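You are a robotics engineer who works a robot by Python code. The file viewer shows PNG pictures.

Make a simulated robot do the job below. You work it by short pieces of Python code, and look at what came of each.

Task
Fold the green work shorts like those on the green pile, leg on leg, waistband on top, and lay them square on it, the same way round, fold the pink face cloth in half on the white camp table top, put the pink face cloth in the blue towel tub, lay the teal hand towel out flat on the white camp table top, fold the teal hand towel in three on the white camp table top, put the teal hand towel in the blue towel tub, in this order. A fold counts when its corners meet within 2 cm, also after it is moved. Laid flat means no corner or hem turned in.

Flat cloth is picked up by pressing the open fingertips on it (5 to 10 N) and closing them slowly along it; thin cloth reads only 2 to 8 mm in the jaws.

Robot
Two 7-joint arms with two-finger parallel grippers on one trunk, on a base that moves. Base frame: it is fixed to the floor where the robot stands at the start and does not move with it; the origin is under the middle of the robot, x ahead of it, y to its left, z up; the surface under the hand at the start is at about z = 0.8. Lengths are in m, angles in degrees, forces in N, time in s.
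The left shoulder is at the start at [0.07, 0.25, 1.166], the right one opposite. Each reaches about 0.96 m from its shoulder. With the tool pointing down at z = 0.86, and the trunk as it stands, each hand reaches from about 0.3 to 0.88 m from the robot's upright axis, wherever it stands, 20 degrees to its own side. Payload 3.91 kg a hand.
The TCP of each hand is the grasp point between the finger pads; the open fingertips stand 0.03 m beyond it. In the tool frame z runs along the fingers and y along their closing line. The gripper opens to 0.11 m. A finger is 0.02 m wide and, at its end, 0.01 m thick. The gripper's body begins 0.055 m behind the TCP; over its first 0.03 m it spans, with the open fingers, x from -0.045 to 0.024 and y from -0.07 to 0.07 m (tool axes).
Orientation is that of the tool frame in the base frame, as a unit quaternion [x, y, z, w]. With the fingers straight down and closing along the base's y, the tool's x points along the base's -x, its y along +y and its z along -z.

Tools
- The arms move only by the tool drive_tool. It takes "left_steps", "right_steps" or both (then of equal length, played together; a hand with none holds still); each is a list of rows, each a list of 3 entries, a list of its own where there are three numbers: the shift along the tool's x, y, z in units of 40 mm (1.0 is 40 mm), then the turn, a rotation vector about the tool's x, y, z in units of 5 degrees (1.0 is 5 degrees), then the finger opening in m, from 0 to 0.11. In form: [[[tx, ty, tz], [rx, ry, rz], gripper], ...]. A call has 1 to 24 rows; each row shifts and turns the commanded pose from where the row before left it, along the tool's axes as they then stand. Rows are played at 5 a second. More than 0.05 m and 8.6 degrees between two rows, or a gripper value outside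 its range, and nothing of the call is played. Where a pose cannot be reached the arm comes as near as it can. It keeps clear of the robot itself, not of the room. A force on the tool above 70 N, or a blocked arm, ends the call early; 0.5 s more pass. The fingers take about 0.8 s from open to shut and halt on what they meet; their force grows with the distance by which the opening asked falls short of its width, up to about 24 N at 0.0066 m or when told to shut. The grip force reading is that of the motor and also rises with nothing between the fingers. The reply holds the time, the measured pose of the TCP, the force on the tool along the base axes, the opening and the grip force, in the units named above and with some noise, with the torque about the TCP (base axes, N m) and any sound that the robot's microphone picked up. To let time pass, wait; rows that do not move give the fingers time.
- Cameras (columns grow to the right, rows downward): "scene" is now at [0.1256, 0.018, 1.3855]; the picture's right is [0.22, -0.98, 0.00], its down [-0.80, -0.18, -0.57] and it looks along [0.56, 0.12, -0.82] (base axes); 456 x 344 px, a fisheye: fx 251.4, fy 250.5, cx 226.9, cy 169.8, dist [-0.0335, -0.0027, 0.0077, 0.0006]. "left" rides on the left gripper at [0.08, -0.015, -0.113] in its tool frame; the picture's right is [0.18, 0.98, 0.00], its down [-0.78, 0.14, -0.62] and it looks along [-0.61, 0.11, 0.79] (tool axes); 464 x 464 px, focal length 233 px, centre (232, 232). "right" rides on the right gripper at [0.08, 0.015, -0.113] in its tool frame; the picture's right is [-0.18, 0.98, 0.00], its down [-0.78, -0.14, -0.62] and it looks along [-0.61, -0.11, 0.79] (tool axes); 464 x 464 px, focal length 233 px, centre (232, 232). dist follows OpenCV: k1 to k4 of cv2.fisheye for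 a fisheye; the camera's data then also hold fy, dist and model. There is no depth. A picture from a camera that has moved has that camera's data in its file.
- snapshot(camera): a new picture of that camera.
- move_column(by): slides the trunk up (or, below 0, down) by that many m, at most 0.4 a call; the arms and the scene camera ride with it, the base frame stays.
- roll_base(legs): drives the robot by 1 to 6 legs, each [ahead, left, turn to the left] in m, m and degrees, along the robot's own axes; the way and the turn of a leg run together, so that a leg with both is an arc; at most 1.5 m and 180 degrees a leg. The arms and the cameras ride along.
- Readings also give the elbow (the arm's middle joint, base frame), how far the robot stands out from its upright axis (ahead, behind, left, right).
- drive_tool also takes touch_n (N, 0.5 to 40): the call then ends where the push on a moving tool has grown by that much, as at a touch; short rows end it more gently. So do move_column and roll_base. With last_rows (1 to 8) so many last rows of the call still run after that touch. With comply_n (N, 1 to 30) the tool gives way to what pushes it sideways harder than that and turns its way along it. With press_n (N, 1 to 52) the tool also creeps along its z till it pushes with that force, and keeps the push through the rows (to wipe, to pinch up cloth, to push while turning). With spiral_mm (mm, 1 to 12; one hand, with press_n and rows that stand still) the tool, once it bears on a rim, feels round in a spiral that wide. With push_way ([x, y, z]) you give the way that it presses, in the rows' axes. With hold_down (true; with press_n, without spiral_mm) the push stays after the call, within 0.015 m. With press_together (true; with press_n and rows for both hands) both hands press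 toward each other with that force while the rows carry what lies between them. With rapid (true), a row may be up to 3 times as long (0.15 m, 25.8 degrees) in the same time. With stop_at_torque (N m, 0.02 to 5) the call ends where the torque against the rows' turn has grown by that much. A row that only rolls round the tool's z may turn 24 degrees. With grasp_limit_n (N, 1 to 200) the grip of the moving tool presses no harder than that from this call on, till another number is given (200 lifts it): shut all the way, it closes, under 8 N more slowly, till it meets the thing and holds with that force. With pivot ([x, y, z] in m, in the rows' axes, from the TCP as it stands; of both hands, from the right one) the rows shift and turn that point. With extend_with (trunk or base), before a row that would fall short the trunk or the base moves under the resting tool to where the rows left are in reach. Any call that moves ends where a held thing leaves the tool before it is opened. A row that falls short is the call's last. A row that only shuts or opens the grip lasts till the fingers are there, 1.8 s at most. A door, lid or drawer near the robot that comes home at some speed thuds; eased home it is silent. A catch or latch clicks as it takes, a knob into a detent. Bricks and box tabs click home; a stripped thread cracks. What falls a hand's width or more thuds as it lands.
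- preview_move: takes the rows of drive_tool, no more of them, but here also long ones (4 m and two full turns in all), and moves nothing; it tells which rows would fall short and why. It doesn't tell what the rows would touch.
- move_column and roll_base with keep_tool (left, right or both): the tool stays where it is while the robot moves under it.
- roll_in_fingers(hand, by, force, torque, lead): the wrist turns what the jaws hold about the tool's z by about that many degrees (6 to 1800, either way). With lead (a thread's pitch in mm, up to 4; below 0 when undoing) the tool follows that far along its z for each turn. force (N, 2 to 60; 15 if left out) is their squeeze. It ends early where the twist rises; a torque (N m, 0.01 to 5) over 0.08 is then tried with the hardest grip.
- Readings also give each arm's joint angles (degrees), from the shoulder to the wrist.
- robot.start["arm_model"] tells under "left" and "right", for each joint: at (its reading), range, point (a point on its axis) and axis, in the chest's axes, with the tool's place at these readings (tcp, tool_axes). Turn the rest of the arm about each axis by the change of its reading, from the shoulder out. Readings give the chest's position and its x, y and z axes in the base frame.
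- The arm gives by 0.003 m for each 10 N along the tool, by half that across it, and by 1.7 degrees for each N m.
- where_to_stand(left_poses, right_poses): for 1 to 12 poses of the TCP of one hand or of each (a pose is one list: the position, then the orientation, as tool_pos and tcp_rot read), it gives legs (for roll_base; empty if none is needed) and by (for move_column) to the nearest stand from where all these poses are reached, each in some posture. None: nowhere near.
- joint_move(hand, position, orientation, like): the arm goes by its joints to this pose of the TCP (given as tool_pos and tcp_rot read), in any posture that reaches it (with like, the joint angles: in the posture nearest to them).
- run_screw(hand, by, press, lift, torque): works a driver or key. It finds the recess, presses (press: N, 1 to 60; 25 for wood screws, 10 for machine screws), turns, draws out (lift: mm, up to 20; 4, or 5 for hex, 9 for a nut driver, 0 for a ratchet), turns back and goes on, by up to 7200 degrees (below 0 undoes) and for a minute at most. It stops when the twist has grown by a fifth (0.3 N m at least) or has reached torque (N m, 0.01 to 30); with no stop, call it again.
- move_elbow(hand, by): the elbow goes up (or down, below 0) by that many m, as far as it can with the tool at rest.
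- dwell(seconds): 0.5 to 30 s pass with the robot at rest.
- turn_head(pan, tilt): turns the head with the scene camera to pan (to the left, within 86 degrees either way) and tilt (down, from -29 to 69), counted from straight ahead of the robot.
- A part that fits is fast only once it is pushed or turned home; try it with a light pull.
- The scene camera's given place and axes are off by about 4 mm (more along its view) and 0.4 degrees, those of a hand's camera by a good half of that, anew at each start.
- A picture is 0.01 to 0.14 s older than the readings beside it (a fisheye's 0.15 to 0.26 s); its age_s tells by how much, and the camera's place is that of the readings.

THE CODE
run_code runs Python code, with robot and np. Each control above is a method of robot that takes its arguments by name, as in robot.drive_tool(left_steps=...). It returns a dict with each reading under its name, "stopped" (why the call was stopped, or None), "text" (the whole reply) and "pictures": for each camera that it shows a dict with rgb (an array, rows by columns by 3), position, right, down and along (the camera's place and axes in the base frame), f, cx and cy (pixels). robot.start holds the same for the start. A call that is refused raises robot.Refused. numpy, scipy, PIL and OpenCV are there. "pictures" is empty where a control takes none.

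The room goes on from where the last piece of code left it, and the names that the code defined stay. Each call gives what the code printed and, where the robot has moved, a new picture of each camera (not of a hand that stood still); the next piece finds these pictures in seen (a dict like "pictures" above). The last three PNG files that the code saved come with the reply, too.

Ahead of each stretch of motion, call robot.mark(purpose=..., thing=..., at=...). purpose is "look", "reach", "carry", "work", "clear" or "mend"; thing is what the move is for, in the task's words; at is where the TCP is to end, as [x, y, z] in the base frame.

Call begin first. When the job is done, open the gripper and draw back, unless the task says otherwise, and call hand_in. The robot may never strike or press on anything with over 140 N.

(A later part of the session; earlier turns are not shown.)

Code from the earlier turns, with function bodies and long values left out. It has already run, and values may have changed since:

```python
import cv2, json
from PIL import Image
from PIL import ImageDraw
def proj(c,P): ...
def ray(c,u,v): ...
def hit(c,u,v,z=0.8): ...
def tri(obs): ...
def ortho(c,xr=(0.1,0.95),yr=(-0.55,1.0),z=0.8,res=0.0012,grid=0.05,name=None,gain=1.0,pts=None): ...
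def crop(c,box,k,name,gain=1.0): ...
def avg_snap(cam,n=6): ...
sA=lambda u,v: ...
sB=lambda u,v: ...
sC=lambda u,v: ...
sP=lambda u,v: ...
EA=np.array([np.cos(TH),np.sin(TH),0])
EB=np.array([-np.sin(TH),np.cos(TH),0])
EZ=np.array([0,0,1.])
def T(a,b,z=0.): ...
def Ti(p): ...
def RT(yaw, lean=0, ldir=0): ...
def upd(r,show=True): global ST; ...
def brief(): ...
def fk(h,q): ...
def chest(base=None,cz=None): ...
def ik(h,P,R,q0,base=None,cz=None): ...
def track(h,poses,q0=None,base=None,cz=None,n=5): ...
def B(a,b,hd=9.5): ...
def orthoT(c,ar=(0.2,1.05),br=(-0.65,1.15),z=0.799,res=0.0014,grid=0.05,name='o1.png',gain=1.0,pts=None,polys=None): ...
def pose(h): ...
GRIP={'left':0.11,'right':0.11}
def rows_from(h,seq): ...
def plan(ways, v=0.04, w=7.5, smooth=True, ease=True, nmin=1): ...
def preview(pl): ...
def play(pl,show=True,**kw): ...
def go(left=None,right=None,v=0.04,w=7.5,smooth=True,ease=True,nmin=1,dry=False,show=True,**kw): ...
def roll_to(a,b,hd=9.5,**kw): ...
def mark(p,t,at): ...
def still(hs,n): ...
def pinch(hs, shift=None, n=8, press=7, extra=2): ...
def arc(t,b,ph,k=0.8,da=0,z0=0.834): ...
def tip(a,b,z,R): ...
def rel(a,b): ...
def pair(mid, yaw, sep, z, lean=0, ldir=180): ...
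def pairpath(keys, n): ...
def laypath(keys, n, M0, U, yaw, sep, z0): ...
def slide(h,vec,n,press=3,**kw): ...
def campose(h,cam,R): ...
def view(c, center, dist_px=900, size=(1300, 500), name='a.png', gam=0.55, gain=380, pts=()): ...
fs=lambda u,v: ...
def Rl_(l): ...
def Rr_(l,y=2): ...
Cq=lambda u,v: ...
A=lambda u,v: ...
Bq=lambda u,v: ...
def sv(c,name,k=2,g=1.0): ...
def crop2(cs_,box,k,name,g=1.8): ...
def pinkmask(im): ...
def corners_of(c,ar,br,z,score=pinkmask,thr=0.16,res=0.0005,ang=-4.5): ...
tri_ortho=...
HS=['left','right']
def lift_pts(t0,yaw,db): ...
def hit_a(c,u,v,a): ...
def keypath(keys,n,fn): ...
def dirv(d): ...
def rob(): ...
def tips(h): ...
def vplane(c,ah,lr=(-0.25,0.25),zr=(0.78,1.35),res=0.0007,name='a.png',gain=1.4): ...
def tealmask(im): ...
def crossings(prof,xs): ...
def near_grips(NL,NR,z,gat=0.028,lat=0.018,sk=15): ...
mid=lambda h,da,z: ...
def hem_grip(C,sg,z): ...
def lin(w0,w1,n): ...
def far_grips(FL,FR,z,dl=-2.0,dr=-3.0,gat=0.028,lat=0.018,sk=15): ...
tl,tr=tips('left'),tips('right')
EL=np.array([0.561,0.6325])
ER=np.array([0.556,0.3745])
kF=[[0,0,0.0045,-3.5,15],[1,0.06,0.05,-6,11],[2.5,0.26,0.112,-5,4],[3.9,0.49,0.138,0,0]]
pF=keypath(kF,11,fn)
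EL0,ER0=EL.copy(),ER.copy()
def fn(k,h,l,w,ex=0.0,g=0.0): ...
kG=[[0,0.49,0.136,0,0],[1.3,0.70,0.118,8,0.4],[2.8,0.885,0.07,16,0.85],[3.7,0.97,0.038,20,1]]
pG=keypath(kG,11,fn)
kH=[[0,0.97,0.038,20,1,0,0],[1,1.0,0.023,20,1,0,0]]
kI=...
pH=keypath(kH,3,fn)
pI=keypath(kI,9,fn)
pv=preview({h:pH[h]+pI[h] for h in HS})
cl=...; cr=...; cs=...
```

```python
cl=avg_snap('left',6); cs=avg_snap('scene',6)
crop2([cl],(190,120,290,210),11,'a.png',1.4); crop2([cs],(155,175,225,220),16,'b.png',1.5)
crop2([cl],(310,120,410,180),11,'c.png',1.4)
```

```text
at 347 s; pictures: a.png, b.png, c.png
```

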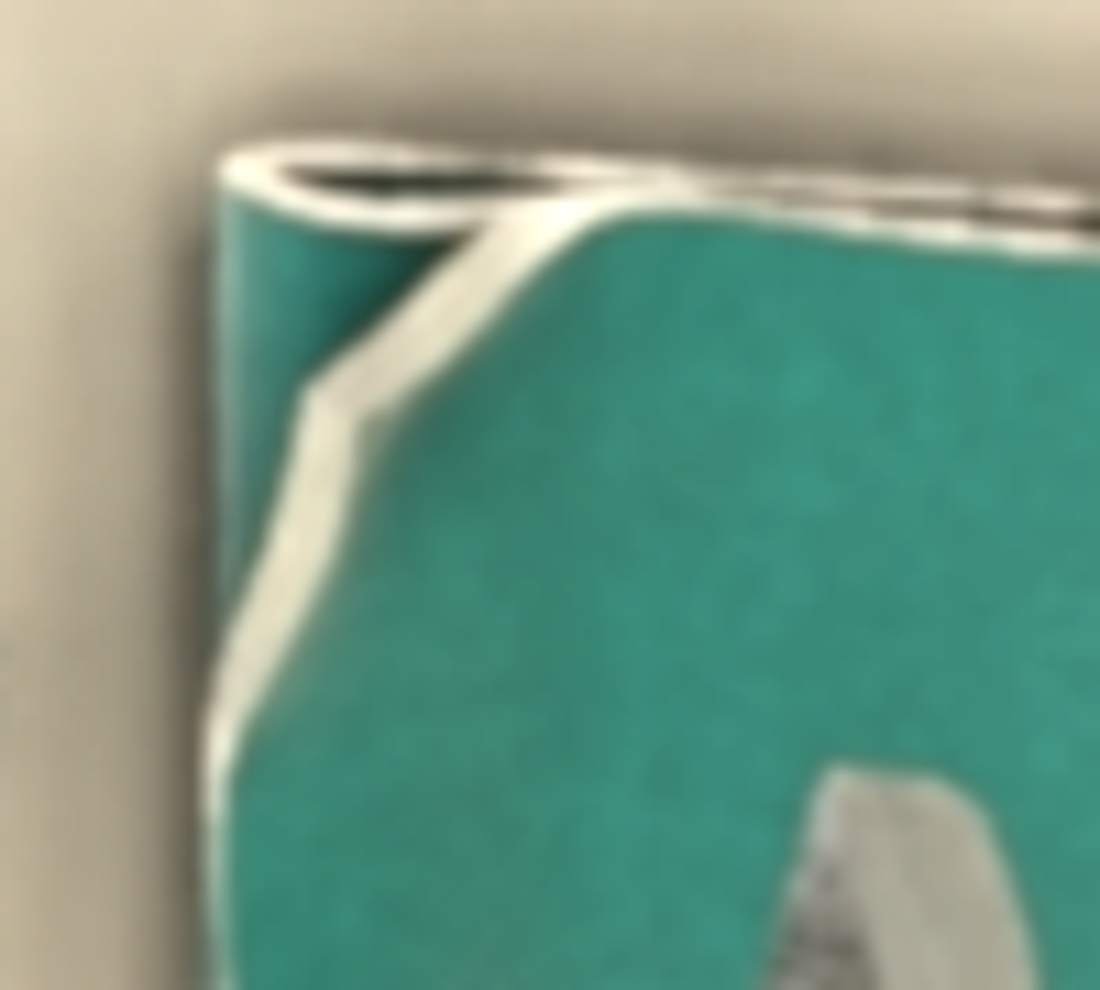

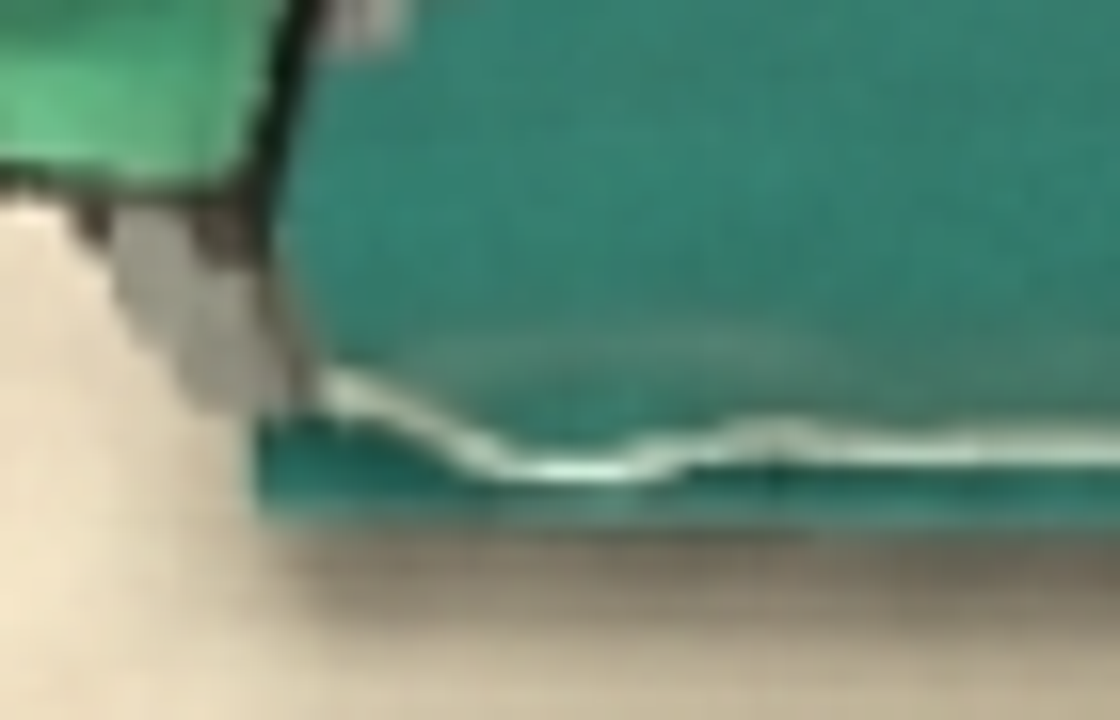

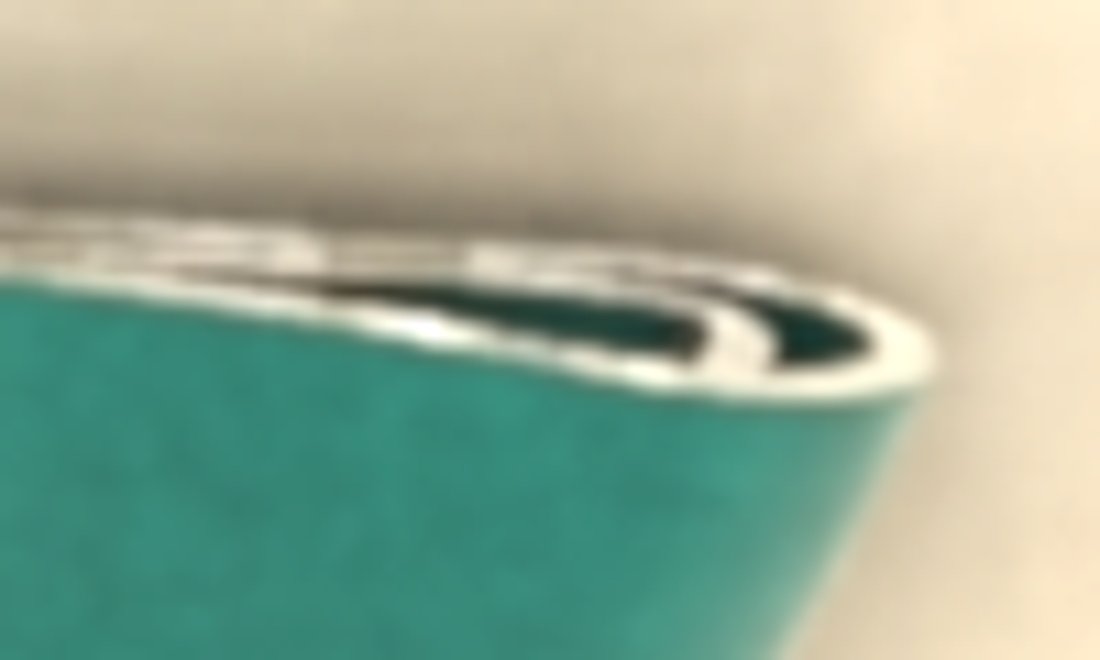

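```python
RlL=RT(-92,42,-90); RlR=RT(-268,42,90)
wl=[(T(0.60,0.645,0.92),RT(-94,15,-90),0.07),(tip(0.665,0.64,0.868,RlL),RlL,0.09)]
wr=[(T(0.60,0.355,0.925),RT(-205,8,90),0.07),(tip(0.665,0.368,0.868,RlR),RlR,0.09)]
pl=plan({'left':wl,'right':wr},w=8); pv=preview(pl); print(pv['text'][:600])
print('lowest cam',[min(Ti(P+R.apply([0.08,0,-0.113]))[2] for P,R,g in pl[h]) for h in HS])
```

```text
rows 25 every row is in reach
every row is in reach
lowest cam [np.float64(0.9207718708374459), np.float64(0.9207718708374458)]
at 347 s; pictures: scene
```

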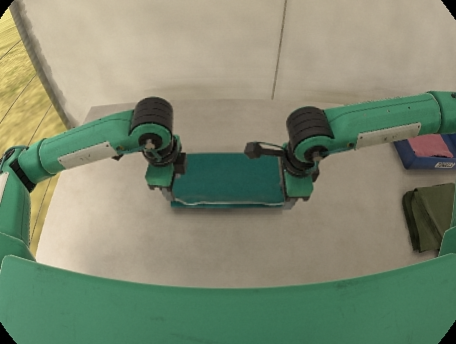

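```python
RlL=RT(-92,48,-90); RlR=RT(-268,48,90)
wl=[(T(0.61,0.645,0.92),RT(-94,18,-90),0.07),(tip(0.67,0.63,0.852,RlL),RlL,0.08)]
wr=[(T(0.60,0.355,0.925),RT(-205,10,90),0.07),(tip(0.67,0.378,0.852,RlR),RlR,0.08)]
pl=plan({'left':wl,'right':wr},w=8.2); pv=preview(pl)
if 'every row' in pv['text']:
    mark('look','teal hand towel',(wl[1][0]+wr[1][0])/2)
    r=play(pl)
    cl=avg_snap('left',6); cr=avg_snap('right',6)
    def side(c,b,ar=(0.52,0.76),zr=(0.785,0.86),res=0.0002,gain=1.3):
        A_=np.arange(ar[0],ar[1],res); Z=np.arange(zr[1],zr[0],-res); ZZ,AA=np.meshgrid(Z,A_,indexing='ij'); P=AA[...,None]*EA+b*EB+ZZ[...,None]*EZ; uv=proj(c,P).astype(np.float32)
        im=np.clip(cv2.remap(np.asarray(c['rgb'],np.float32),uv[...,0],uv[...,1],cv2.INTER_CUBIC)*gain,0,255).astype(np.uint8); I=Image.fromarray(im); D=ImageDraw.Draw(I,'RGBA')
        for z in np.arange(np.ceil(zr[0]*100)/100,zr[1],0.01): q=(zr[1]-z)/res; D.line([(0,q),(I.width,q)],fill=(255,255,0,50)); D.text((2,q-10),'%.2f'%z,fill='red')
        for a in np.arange(np.ceil(ar[0]*100)/100,ar[1],0.01): q=(a-ar[0])/res; D.line([(q,0),(q,I.height)],fill=(255,255,0,50)); D.text((q+2,2),'%.2f'%a,fill='red')
        return np.array(I)
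    Image.fromarray(np.vstack([side(cl,0.652),side(cr,0.356)])).save('a.png'); sv(cl,'l.png',2,1.2); sv(cr,'r.png',2,1.2)
```

```text
rows 24 every row is in reach
t 352.3 stopped None base [0.0476, 0.519, 9.3] T [0.1326 0.504 ] chest z 1.165
  left T [0.6704 0.6518 0.8719] z-ax [-0.   -0.74 -0.67] x-ax [ 0.04  0.67 -0.74] F [0.6, -0.4, 0.2] w 0.0811 gf 0.1 q [ 44.  50. -55. 106. -81.  61. 126.]
  right T [0.6707 0.3551 0.8713] z-ax [ 0.    0.75 -0.67] x-ax [ 0.03 -0.67 -0.74] F [0.1, 0.5, 0.4] w 0.0792 gf 0.0 q [ 77.  54. -99. 106. -60.  40. 117.]
  >> left joints allow a turn about the tool's z of: [290.0, -50.0] | right joints allow a turn about the tool's z of: [100.0, -290.0]
at 352 s; pictures: scene, right, left, a.png, l.png, r.png
```

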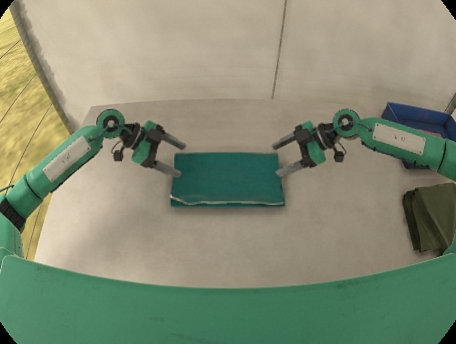

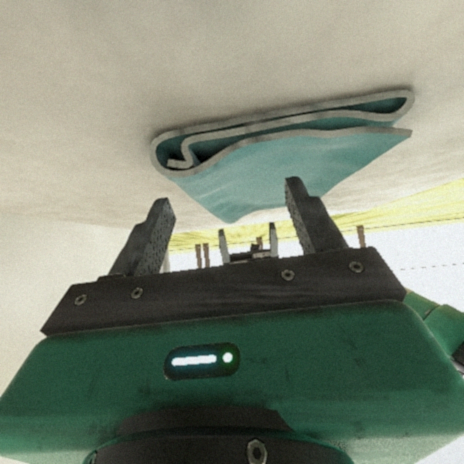

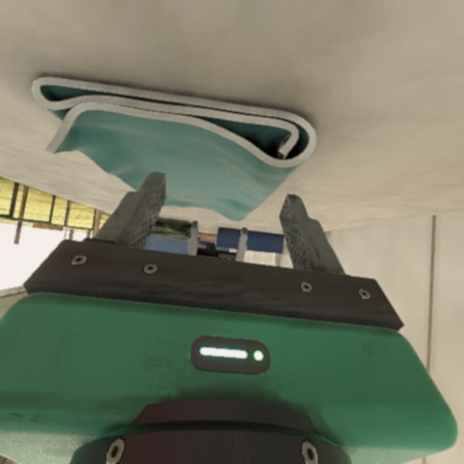

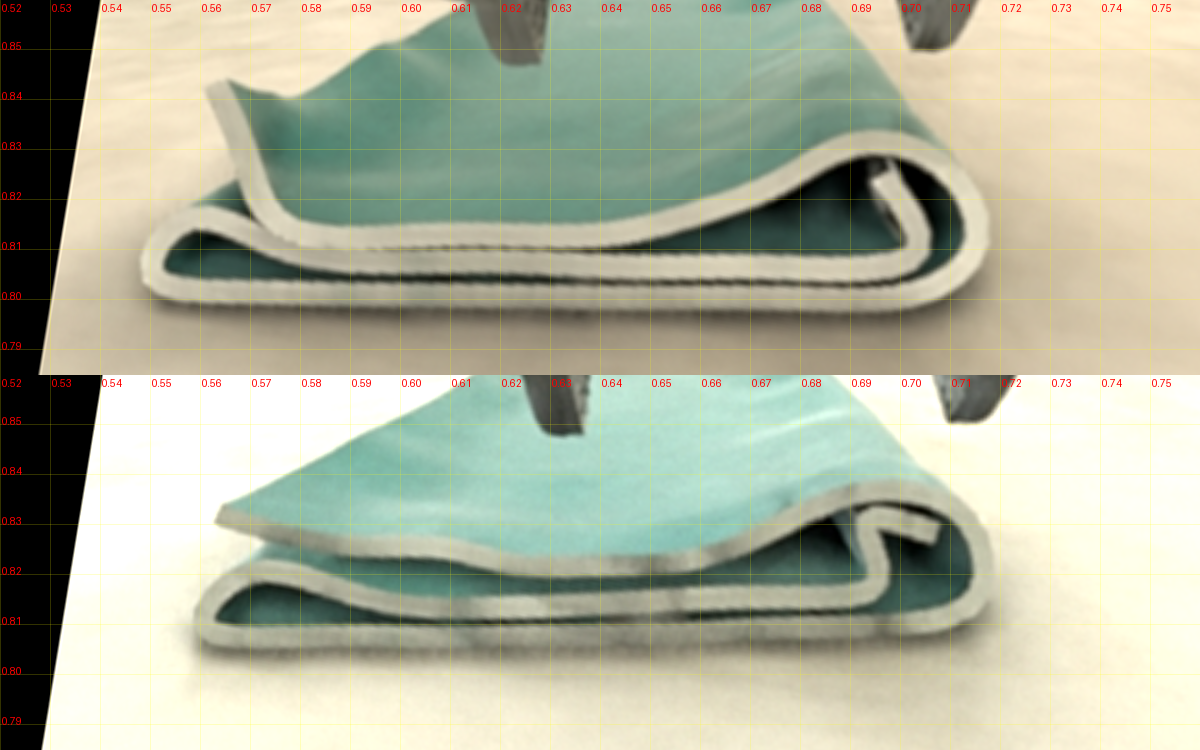

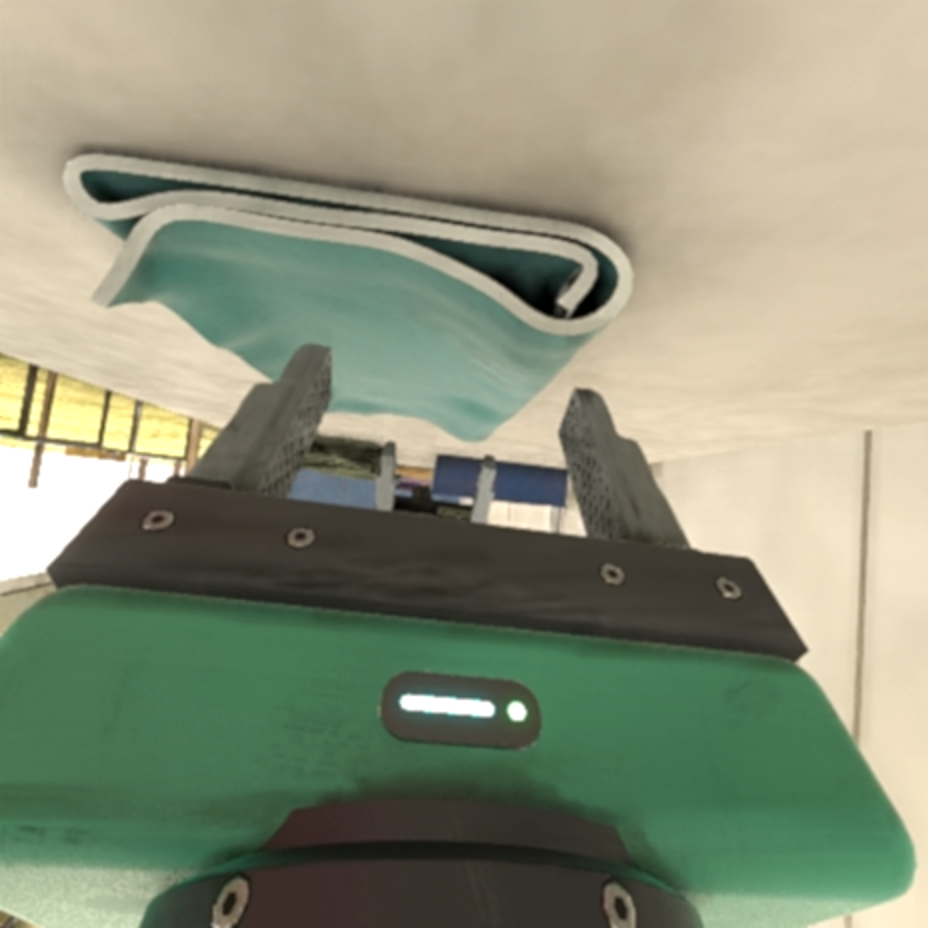

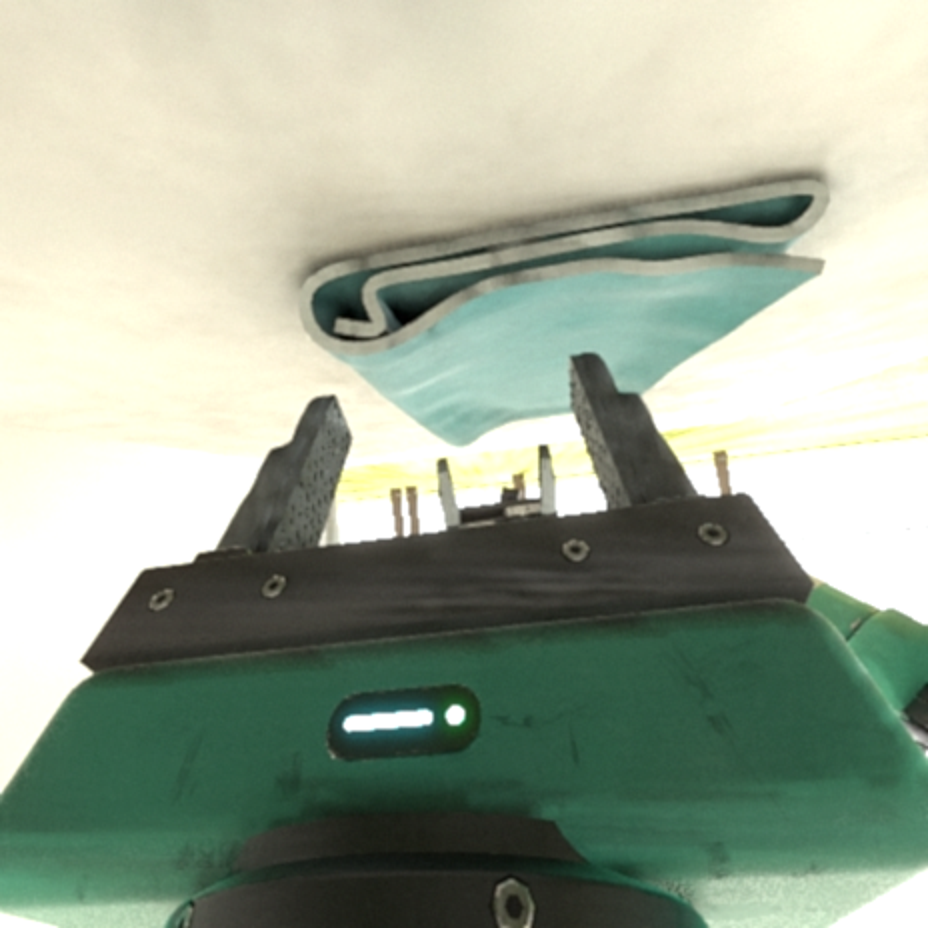

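```python
R1L=RT(-108); R1R=RT(-258,20,192)
wl=[(tip(0.566,0.639,0.868,R1L),R1L,0.042)]; wr=[(tip(0.565,0.374,0.862,R1R),R1R,0.042)]
pv=go(left=wl,right=wr,dry=True); print(pv['text'][:500])
if 'every row' in pv['text']:
    mark('mend','teal hand towel',T(0.566,0.506,0.848))
    go(left=wl,right=wr,w=6)
    cl=avg_snap('left',4); cr=avg_snap('right',4)
    orthoT(cl,(0.52,0.64),(0.57,0.69),0.818,0.0002,0.01,'o1.png',1.2,pts=[tips('left')]); orthoT(cr,(0.52,0.64),(0.32,0.44),0.818,0.0002,0.01,'o2.png',1.0,pts=[tips('right')])
    sv(cr,'r.png',2,1.1)
```

```text
rows 9 every row is in reach
every row is in reach
t 355.2 stopped None base [0.0476, 0.519, 9.3] T [0.1326 0.504 ] chest z 1.1655
  left T [0.5661 0.6394 0.8975] z-ax [ 0. -0. -1.] x-ax [0.31 0.95 0.  ] F [0.3, -0.2, 0.1] w 0.041 gf 0.1 q [  63.   40.  -74.  126. -108.  100.  153.]
  right T [0.5754 0.3757 0.8903] z-ax [-0.34 -0.07 -0.94] x-ax [ 0.21 -0.98 -0.  ] F [0.2, 0.5, 0.5] w 0.0413 gf 0.1 q [  99.   32. -116.  112.  -72.   77.  150.]
  >> left joints allow a turn about the tool's z of: [330.0, -20.0] | right joints allow a turn about the tool's z of: [40.0, -320.0]
at 355 s; pictures: scene, right, left, o1.png, o2.png, r.png
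```

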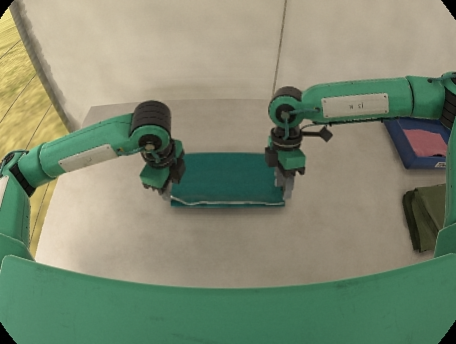

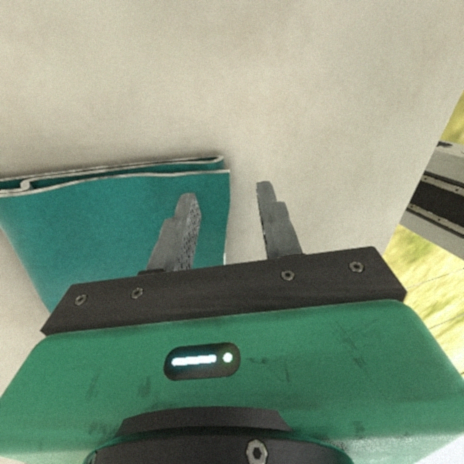

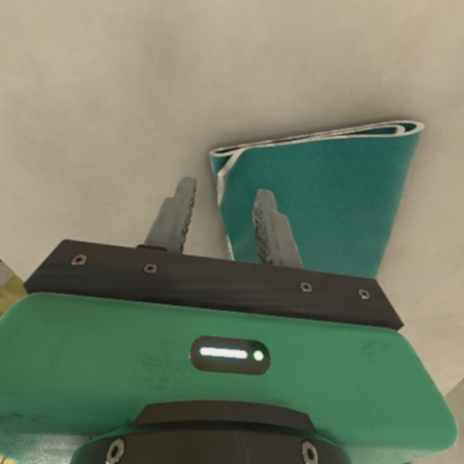

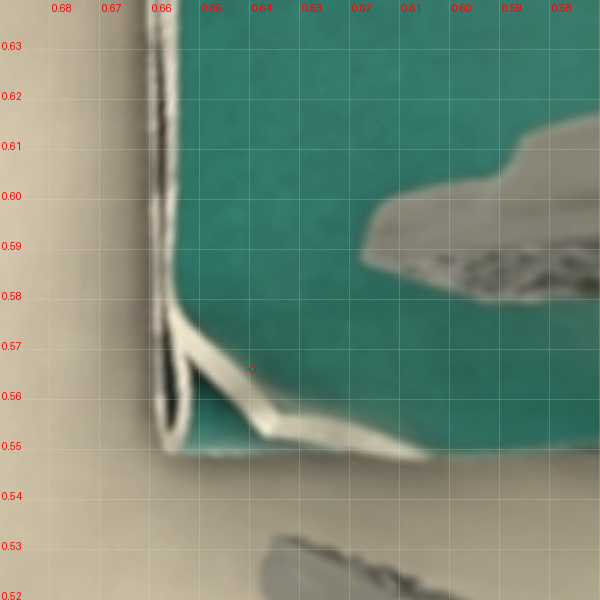

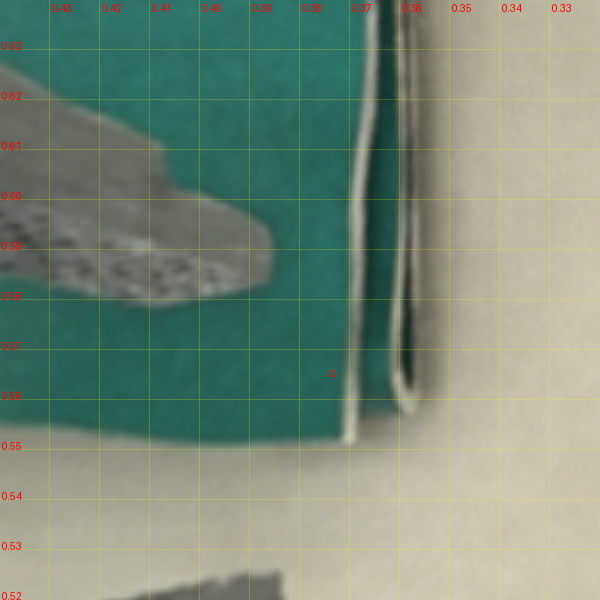

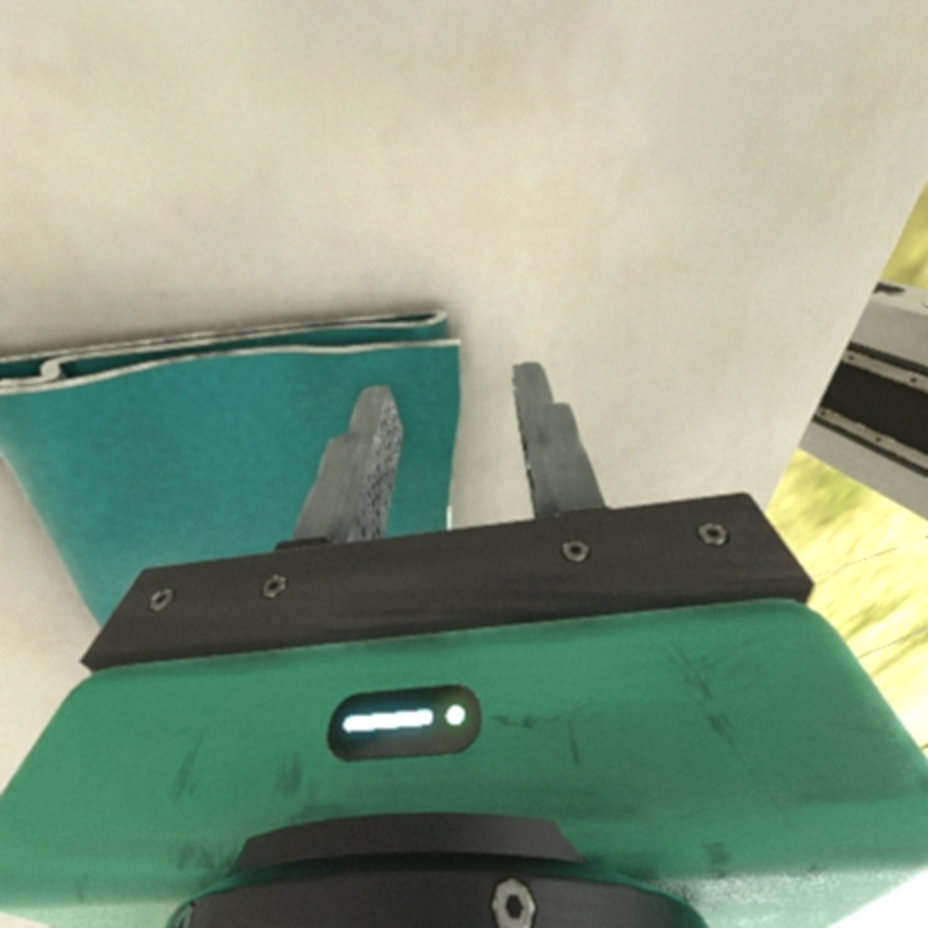

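```python
R1R=RT(-258,14,192); R1L=RT(-112)
go(left=[(tip(0.563,0.640,0.8215,R1L),R1L,0.042)],right=[(tip(0.563,0.381,0.826,R1R),R1R,0.042)],v=0.015,show=False)
r=upd(robot.drive_tool(**still(['right'],5),press_n=5))
cl=avg_snap('left',3); cr=avg_snap('right',3)
crop2([cl,cr],(160,130,300,250),5,'a.png',1.2); print(tips('left'),tips('right'))
```

```text
t 358.0 stopped None base [0.0476, 0.519, 9.3] T [0.1326 0.504 ] chest z 1.1649
  left T [0.5629 0.6393 0.8514] z-ax [-0.  0. -1.] x-ax [ 0.38  0.93 -0.  ] F [0.6, -0.3, -0.1] w 0.041 gf 0.1 q [  60.   41.  -78.  124. -113.   96.  148.]
  right T [0.5689 0.3825 0.85  ] z-ax [-0.24 -0.05 -0.97] x-ax [ 0.21 -0.98 -0.  ] F [0.4, 0.3, 1.6] w 0.0413 gf 0.1 q [  96.   31. -118.  114.  -82.   70.  156.]
  >> right joints allow a turn about the tool's z of: [30.0, -320.0]
[0.5628 0.6393 0.8214] [0.5618 0.3811 0.8209]
at 358 s; pictures: scene, right, left, a.png
```

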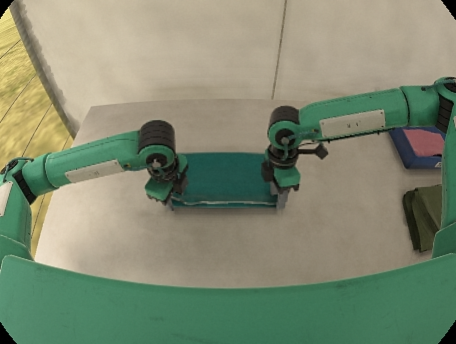

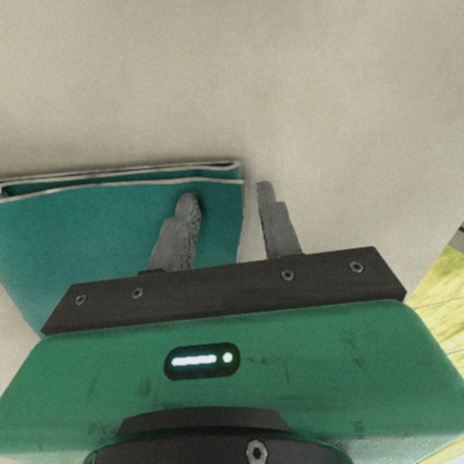

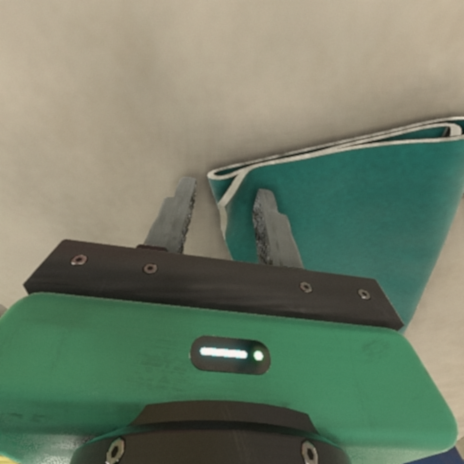

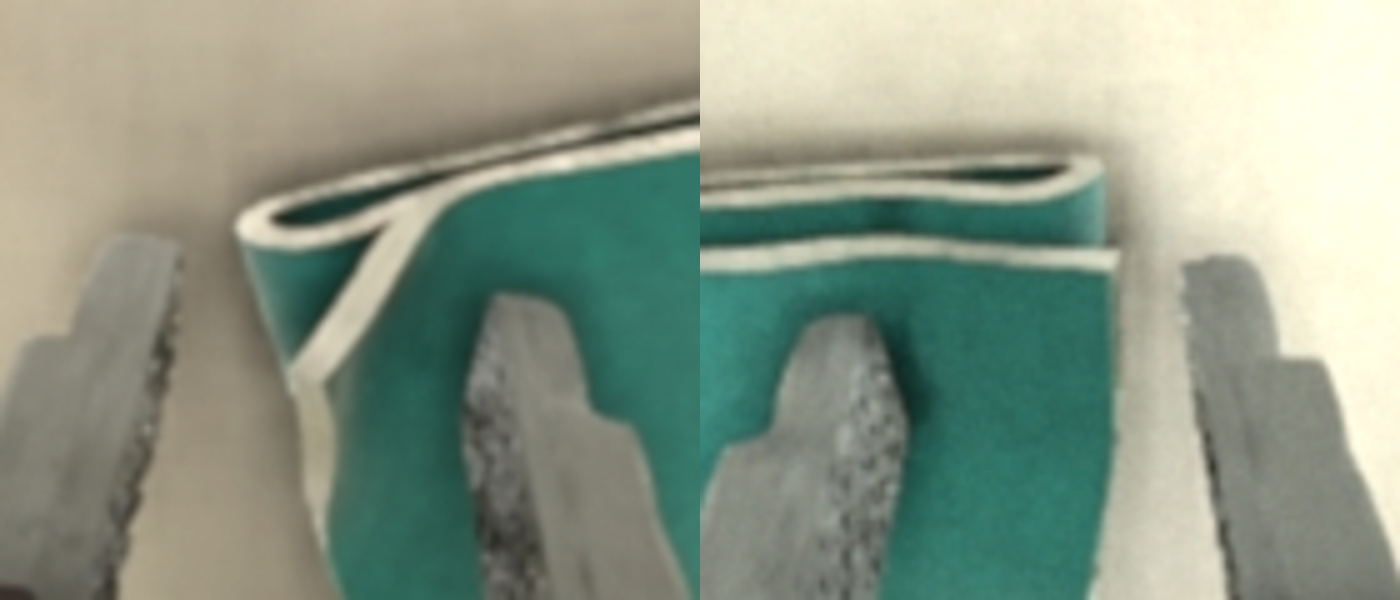

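```python
r=upd(robot.drive_tool(**still(['right'],3),press_n=7))
r=pinch(['right'],shift={'right':T(*dirv(12))*0.0185},n=8,press=6)
r=upd(robot.drive_tool(left_steps=[[[0,0,0],[0,0,0],g] for g in (0.03,0.02,0.012,0.0,0.0)])); GRIP['left']=0.0
cl=avg_snap('left',3); cr=avg_snap('right',3)
crop2([cl,cr],(160,130,300,250),5,'a.png',1.2); print(tips('left'),tips('right'))
```

```text
t 359.0 stopped None base [0.0476, 0.519, 9.3] T [0.1326 0.504 ] chest z 1.1649
  left T [0.5628 0.6393 0.8515] z-ax [-0.  0. -1.] x-ax [ 0.38  0.93 -0.  ] F [0.5, -0.1, -0.2] w 0.041 gf 0.0 q [  60.   41.  -78.  124. -113.   96.  148.]
  right T [0.5684 0.3824 0.8472] z-ax [-0.23 -0.05 -0.97] x-ax [ 0.21 -0.98 -0.  ] F [0.6, 0.1, 4.2] w 0.041 gf 0.1 q [  96.   31. -118.  114.  -82.   70.  156.]
  >> right joints allow a turn about the tool's z of: [30.0, -320.0]
t 361.3 stopped None base [0.0476, 0.519, 9.3] T [0.1326 0.504 ] chest z 1.1648
  left T [0.5628 0.6395 0.8514] z-ax [-0.  0. -1.] x-ax [ 0.38  0.93 -0.  ] F [0.7, -0.2, 0.1] w 0.041 gf 0.0 q [  60.   41.  -78.  124. -113.   96.  148.]
  right T [0.5841 0.3856 0.8423] z-ax [-0.24 -0.05 -0.97] x-ax [ 0.21 -0.98 -0.  ] F [-1.3, 0.9, 6.3] w 0.0039 gf 7.7 q [  95.   30. -118.  111.  -81.   70.  154.]
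  >> right joints allow a turn about the tool's z of: [20.0, -320.0]
t 367.9 stopped None base [0.0476, 0.519, 9.3] T [0.1326 0.504 ] chest z 1.1648
  left T [0.5625 0.6401 0.8516] z-ax [ 0.  0. -1.] x-ax [0.38 0.93 0.  ] F [1.0, -0.9, 0.0] w 0.0039 gf 3.9 q [  60.   41.  -78.  124. -113.   96.  148.]
  right T [0.5841 0.3856 0.8423] z-ax [-0.24 -0.05 -0.97] x-ax [ 0.21 -0.98 -0.  ] F [-1.4, 1.0, 6.5] w 0.0043 gf 7.8 q [  95.   30. -118.  111.  -81.   70.  154.]
  >> left joints allow a turn about the tool's z of: [330.0, -30.0]
[0.5625 0.6401 0.8216] [0.5769 0.3841 0.8132]
at 368 s; pictures: scene, right, left, a.png
```

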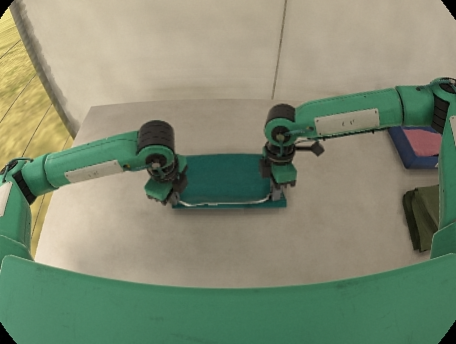

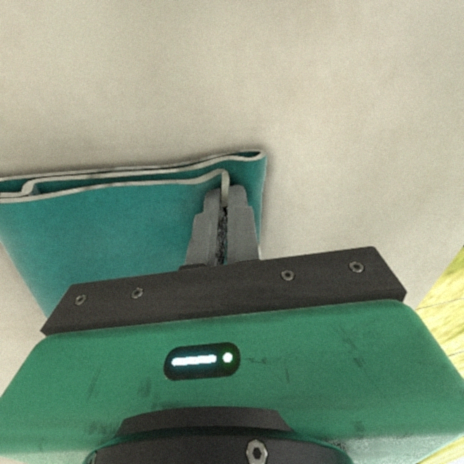

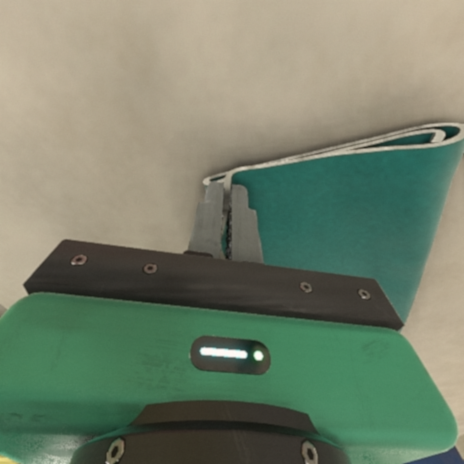

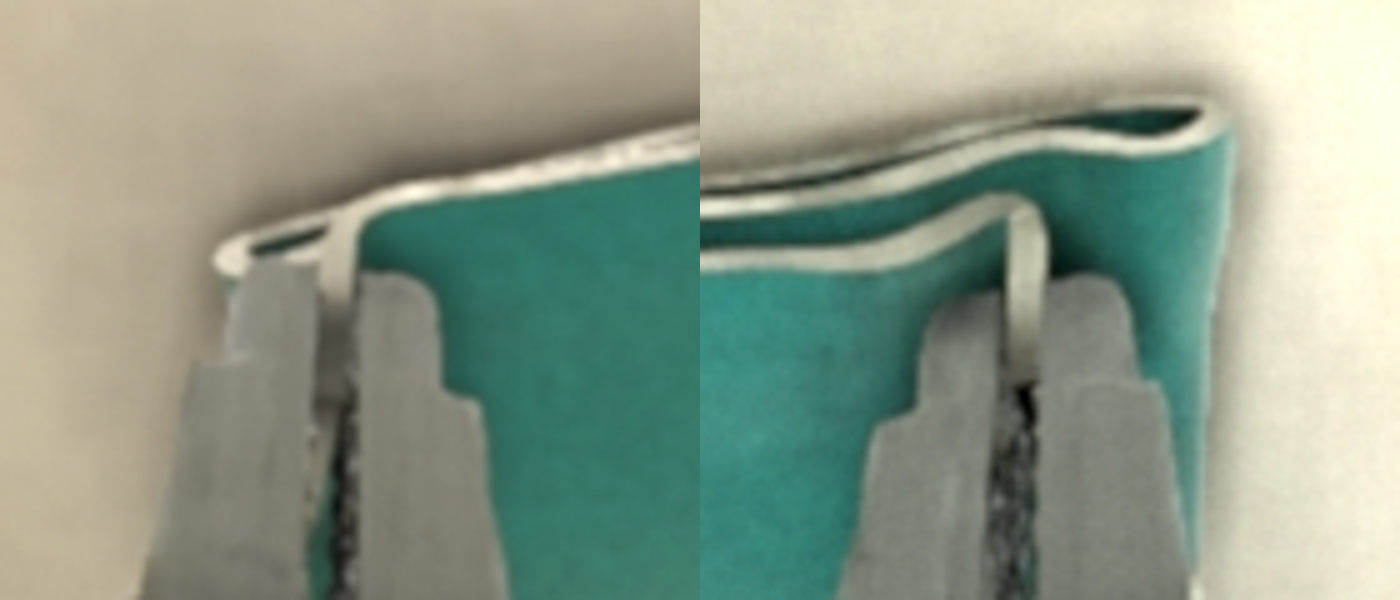

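```python
tl,tr=tips('left'),tips('right')
EL=np.array([0.876,0.636]); ER=np.array([0.870,0.378])
def fn(k,h,l,w,ex=0.0,g=0.0):
    Rl=RT(-112+21*w,l*min(1,w*1.0),0); Rr=RT(-258-12*w,l*w-14*(1-w),12*(1-w))
    pl=tl[:2]+(EL-tl[:2])*k+[ex,0]; pr=tr[:2]+(ER-tr[:2])*k+[ex,0]
    return {'left':(tip(*pl,0.80+h+(tl[2]-tr[2])/2*(1-w),Rl),Rl,g),'right':(tip(*pr,0.80+h-(tl[2]-tr[2])/2*(1-w),Rr),Rr,g)}
kF=[[0,0,(tl[2]+tr[2])/2-0.8,0,0],[1,0.05,0.06,3,0.45],[2.5,0.25,0.12,3,0.9],[3.9,0.49,0.142,0,1],[5.3,0.72,0.115,-6,1],[6.7,0.9,0.06,-12,1],[7.7,0.985,0.022,-15,1],[8.2,1.0,0.012,-15,1]]
kR=[[0,1,0.012,-15,1,0,0.004],[1,1,0.015,-14,1,0.008,0.022],[2,1,0.02,-10,1,0.018,0.042],[3,1,0.05,-4,1,0.016,0.04],[4.4,0.8,0.085,0,1,0,0.036],[6.4,0.45,0.075,0,1,0,0.036]]
pF=keypath(kF,21,fn); pR=keypath(kR,12,fn); pv=preview({h:pF[h]+pR[h] for h in HS}); print(pv['text'][:300])
if 'every row' in pv['text']:
    mark('mend','teal hand towel',(pF['left'][-1][0]+pF['right'][-1][0])/2)
    r=play(pF)
    cs=avg_snap('scene',2); cl=avg_snap('left',2); cr=avg_snap('right',2)
    tri_ortho((cs,cl,cr),(0.5,0.95),(0.28,0.70),0.806,0.0009,gain=1.3,pts=[tips('left'),tips('right')])
```

```text
rows 33 every row is in reach
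every row is in reach
t 373.1 stopped None base [0.0476, 0.519, 9.3] T [0.1326 0.504 ] chest z 1.1659
  left T [0.8847 0.6349 0.841 ] z-ax [-0.26  0.   -0.97] x-ax [ 0.02  1.   -0.  ] F [0.5, -0.4, 0.2] w 0.0035 gf 4.1 q [  76.    6.  -78.   32. -100.   97.  115.]
  right T [0.8778 0.3779 0.8396] z-ax [-0.26 -0.   -0.97] x-ax [ 0. -1.  0.] F [0.1, 0.6, 1.3] w 0.0039 gf 6.6 q [  85.    6. -110.   36.  -70.   87.  117.]
  >> left joints allow a turn about the tool's z of: [280.0, -60.0] | right joints allow a turn about the tool's z of: [60.0, -280.0]
at 373 s; pictures: scene, right, left, o1.png
```

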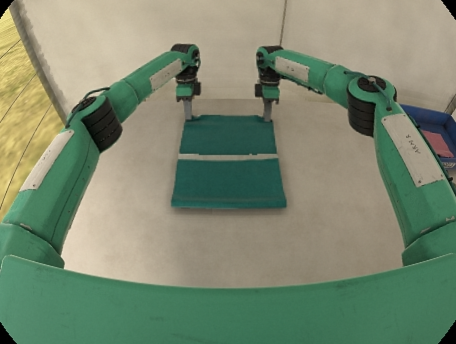

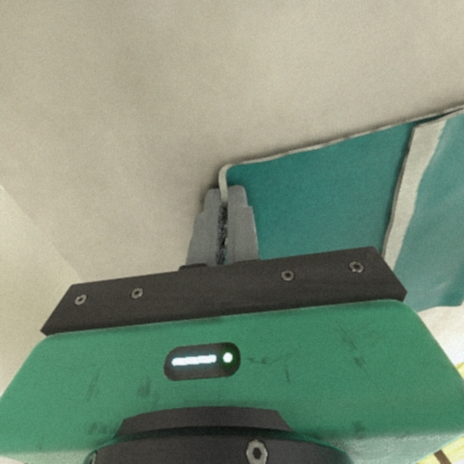

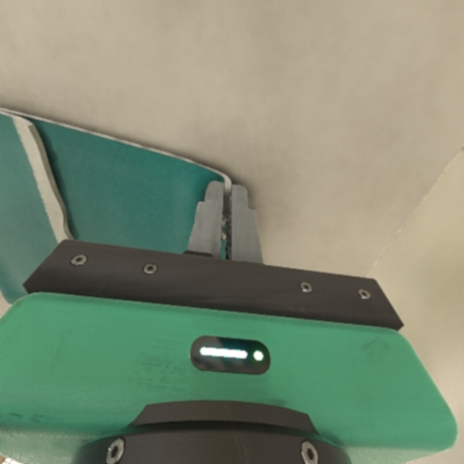

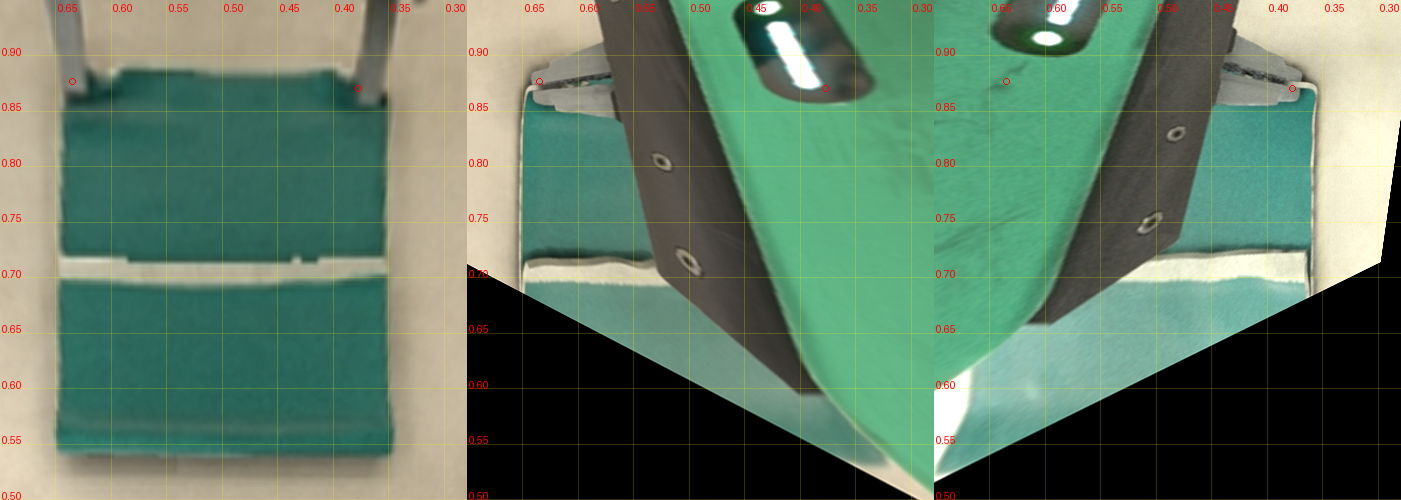

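```python
mark('mend','teal hand towel',(pR['left'][-1][0]+pR['right'][-1][0])/2)
r=play(pR)
cs=avg_snap('scene',3); cl=avg_snap('left',4); cr=avg_snap('right',4)
tri_ortho((cs,cl,cr),(0.5,0.95),(0.28,0.70),0.806,0.0009,gain=1.3,pts=[tips('left'),tips('right')])
sv(cl,'l.png',2,1.2); sv(cr,'r.png',2,1.1)
```

```text
t 376.5 stopped None base [0.0476, 0.519, 9.3] T [0.1326 0.504 ] chest z 1.1656
  left T [0.7033 0.639  0.9056] z-ax [ 0.  0. -1.] x-ax [0.02 1.   0.  ] F [0.8, -0.2, 0.0] w 0.0363 gf 0.0 q [  72.   35.  -77.  102. -104.   96.  154.]
  right T [0.7093 0.3821 0.9041] z-ax [-0.  0. -1.] x-ax [-0. -1. -0.] F [0.1, 0.3, 0.4] w 0.0367 gf 0.1 q [ 101.   29. -116.  100.  -83.   69.  157.]
  >> left joints allow a turn about the tool's z of: [320.0, -20.0] | right joints allow a turn about the tool's z of: [20.0, -320.0]
at 377 s; pictures: scene, right, left, o1.png, l.png, r.png
```

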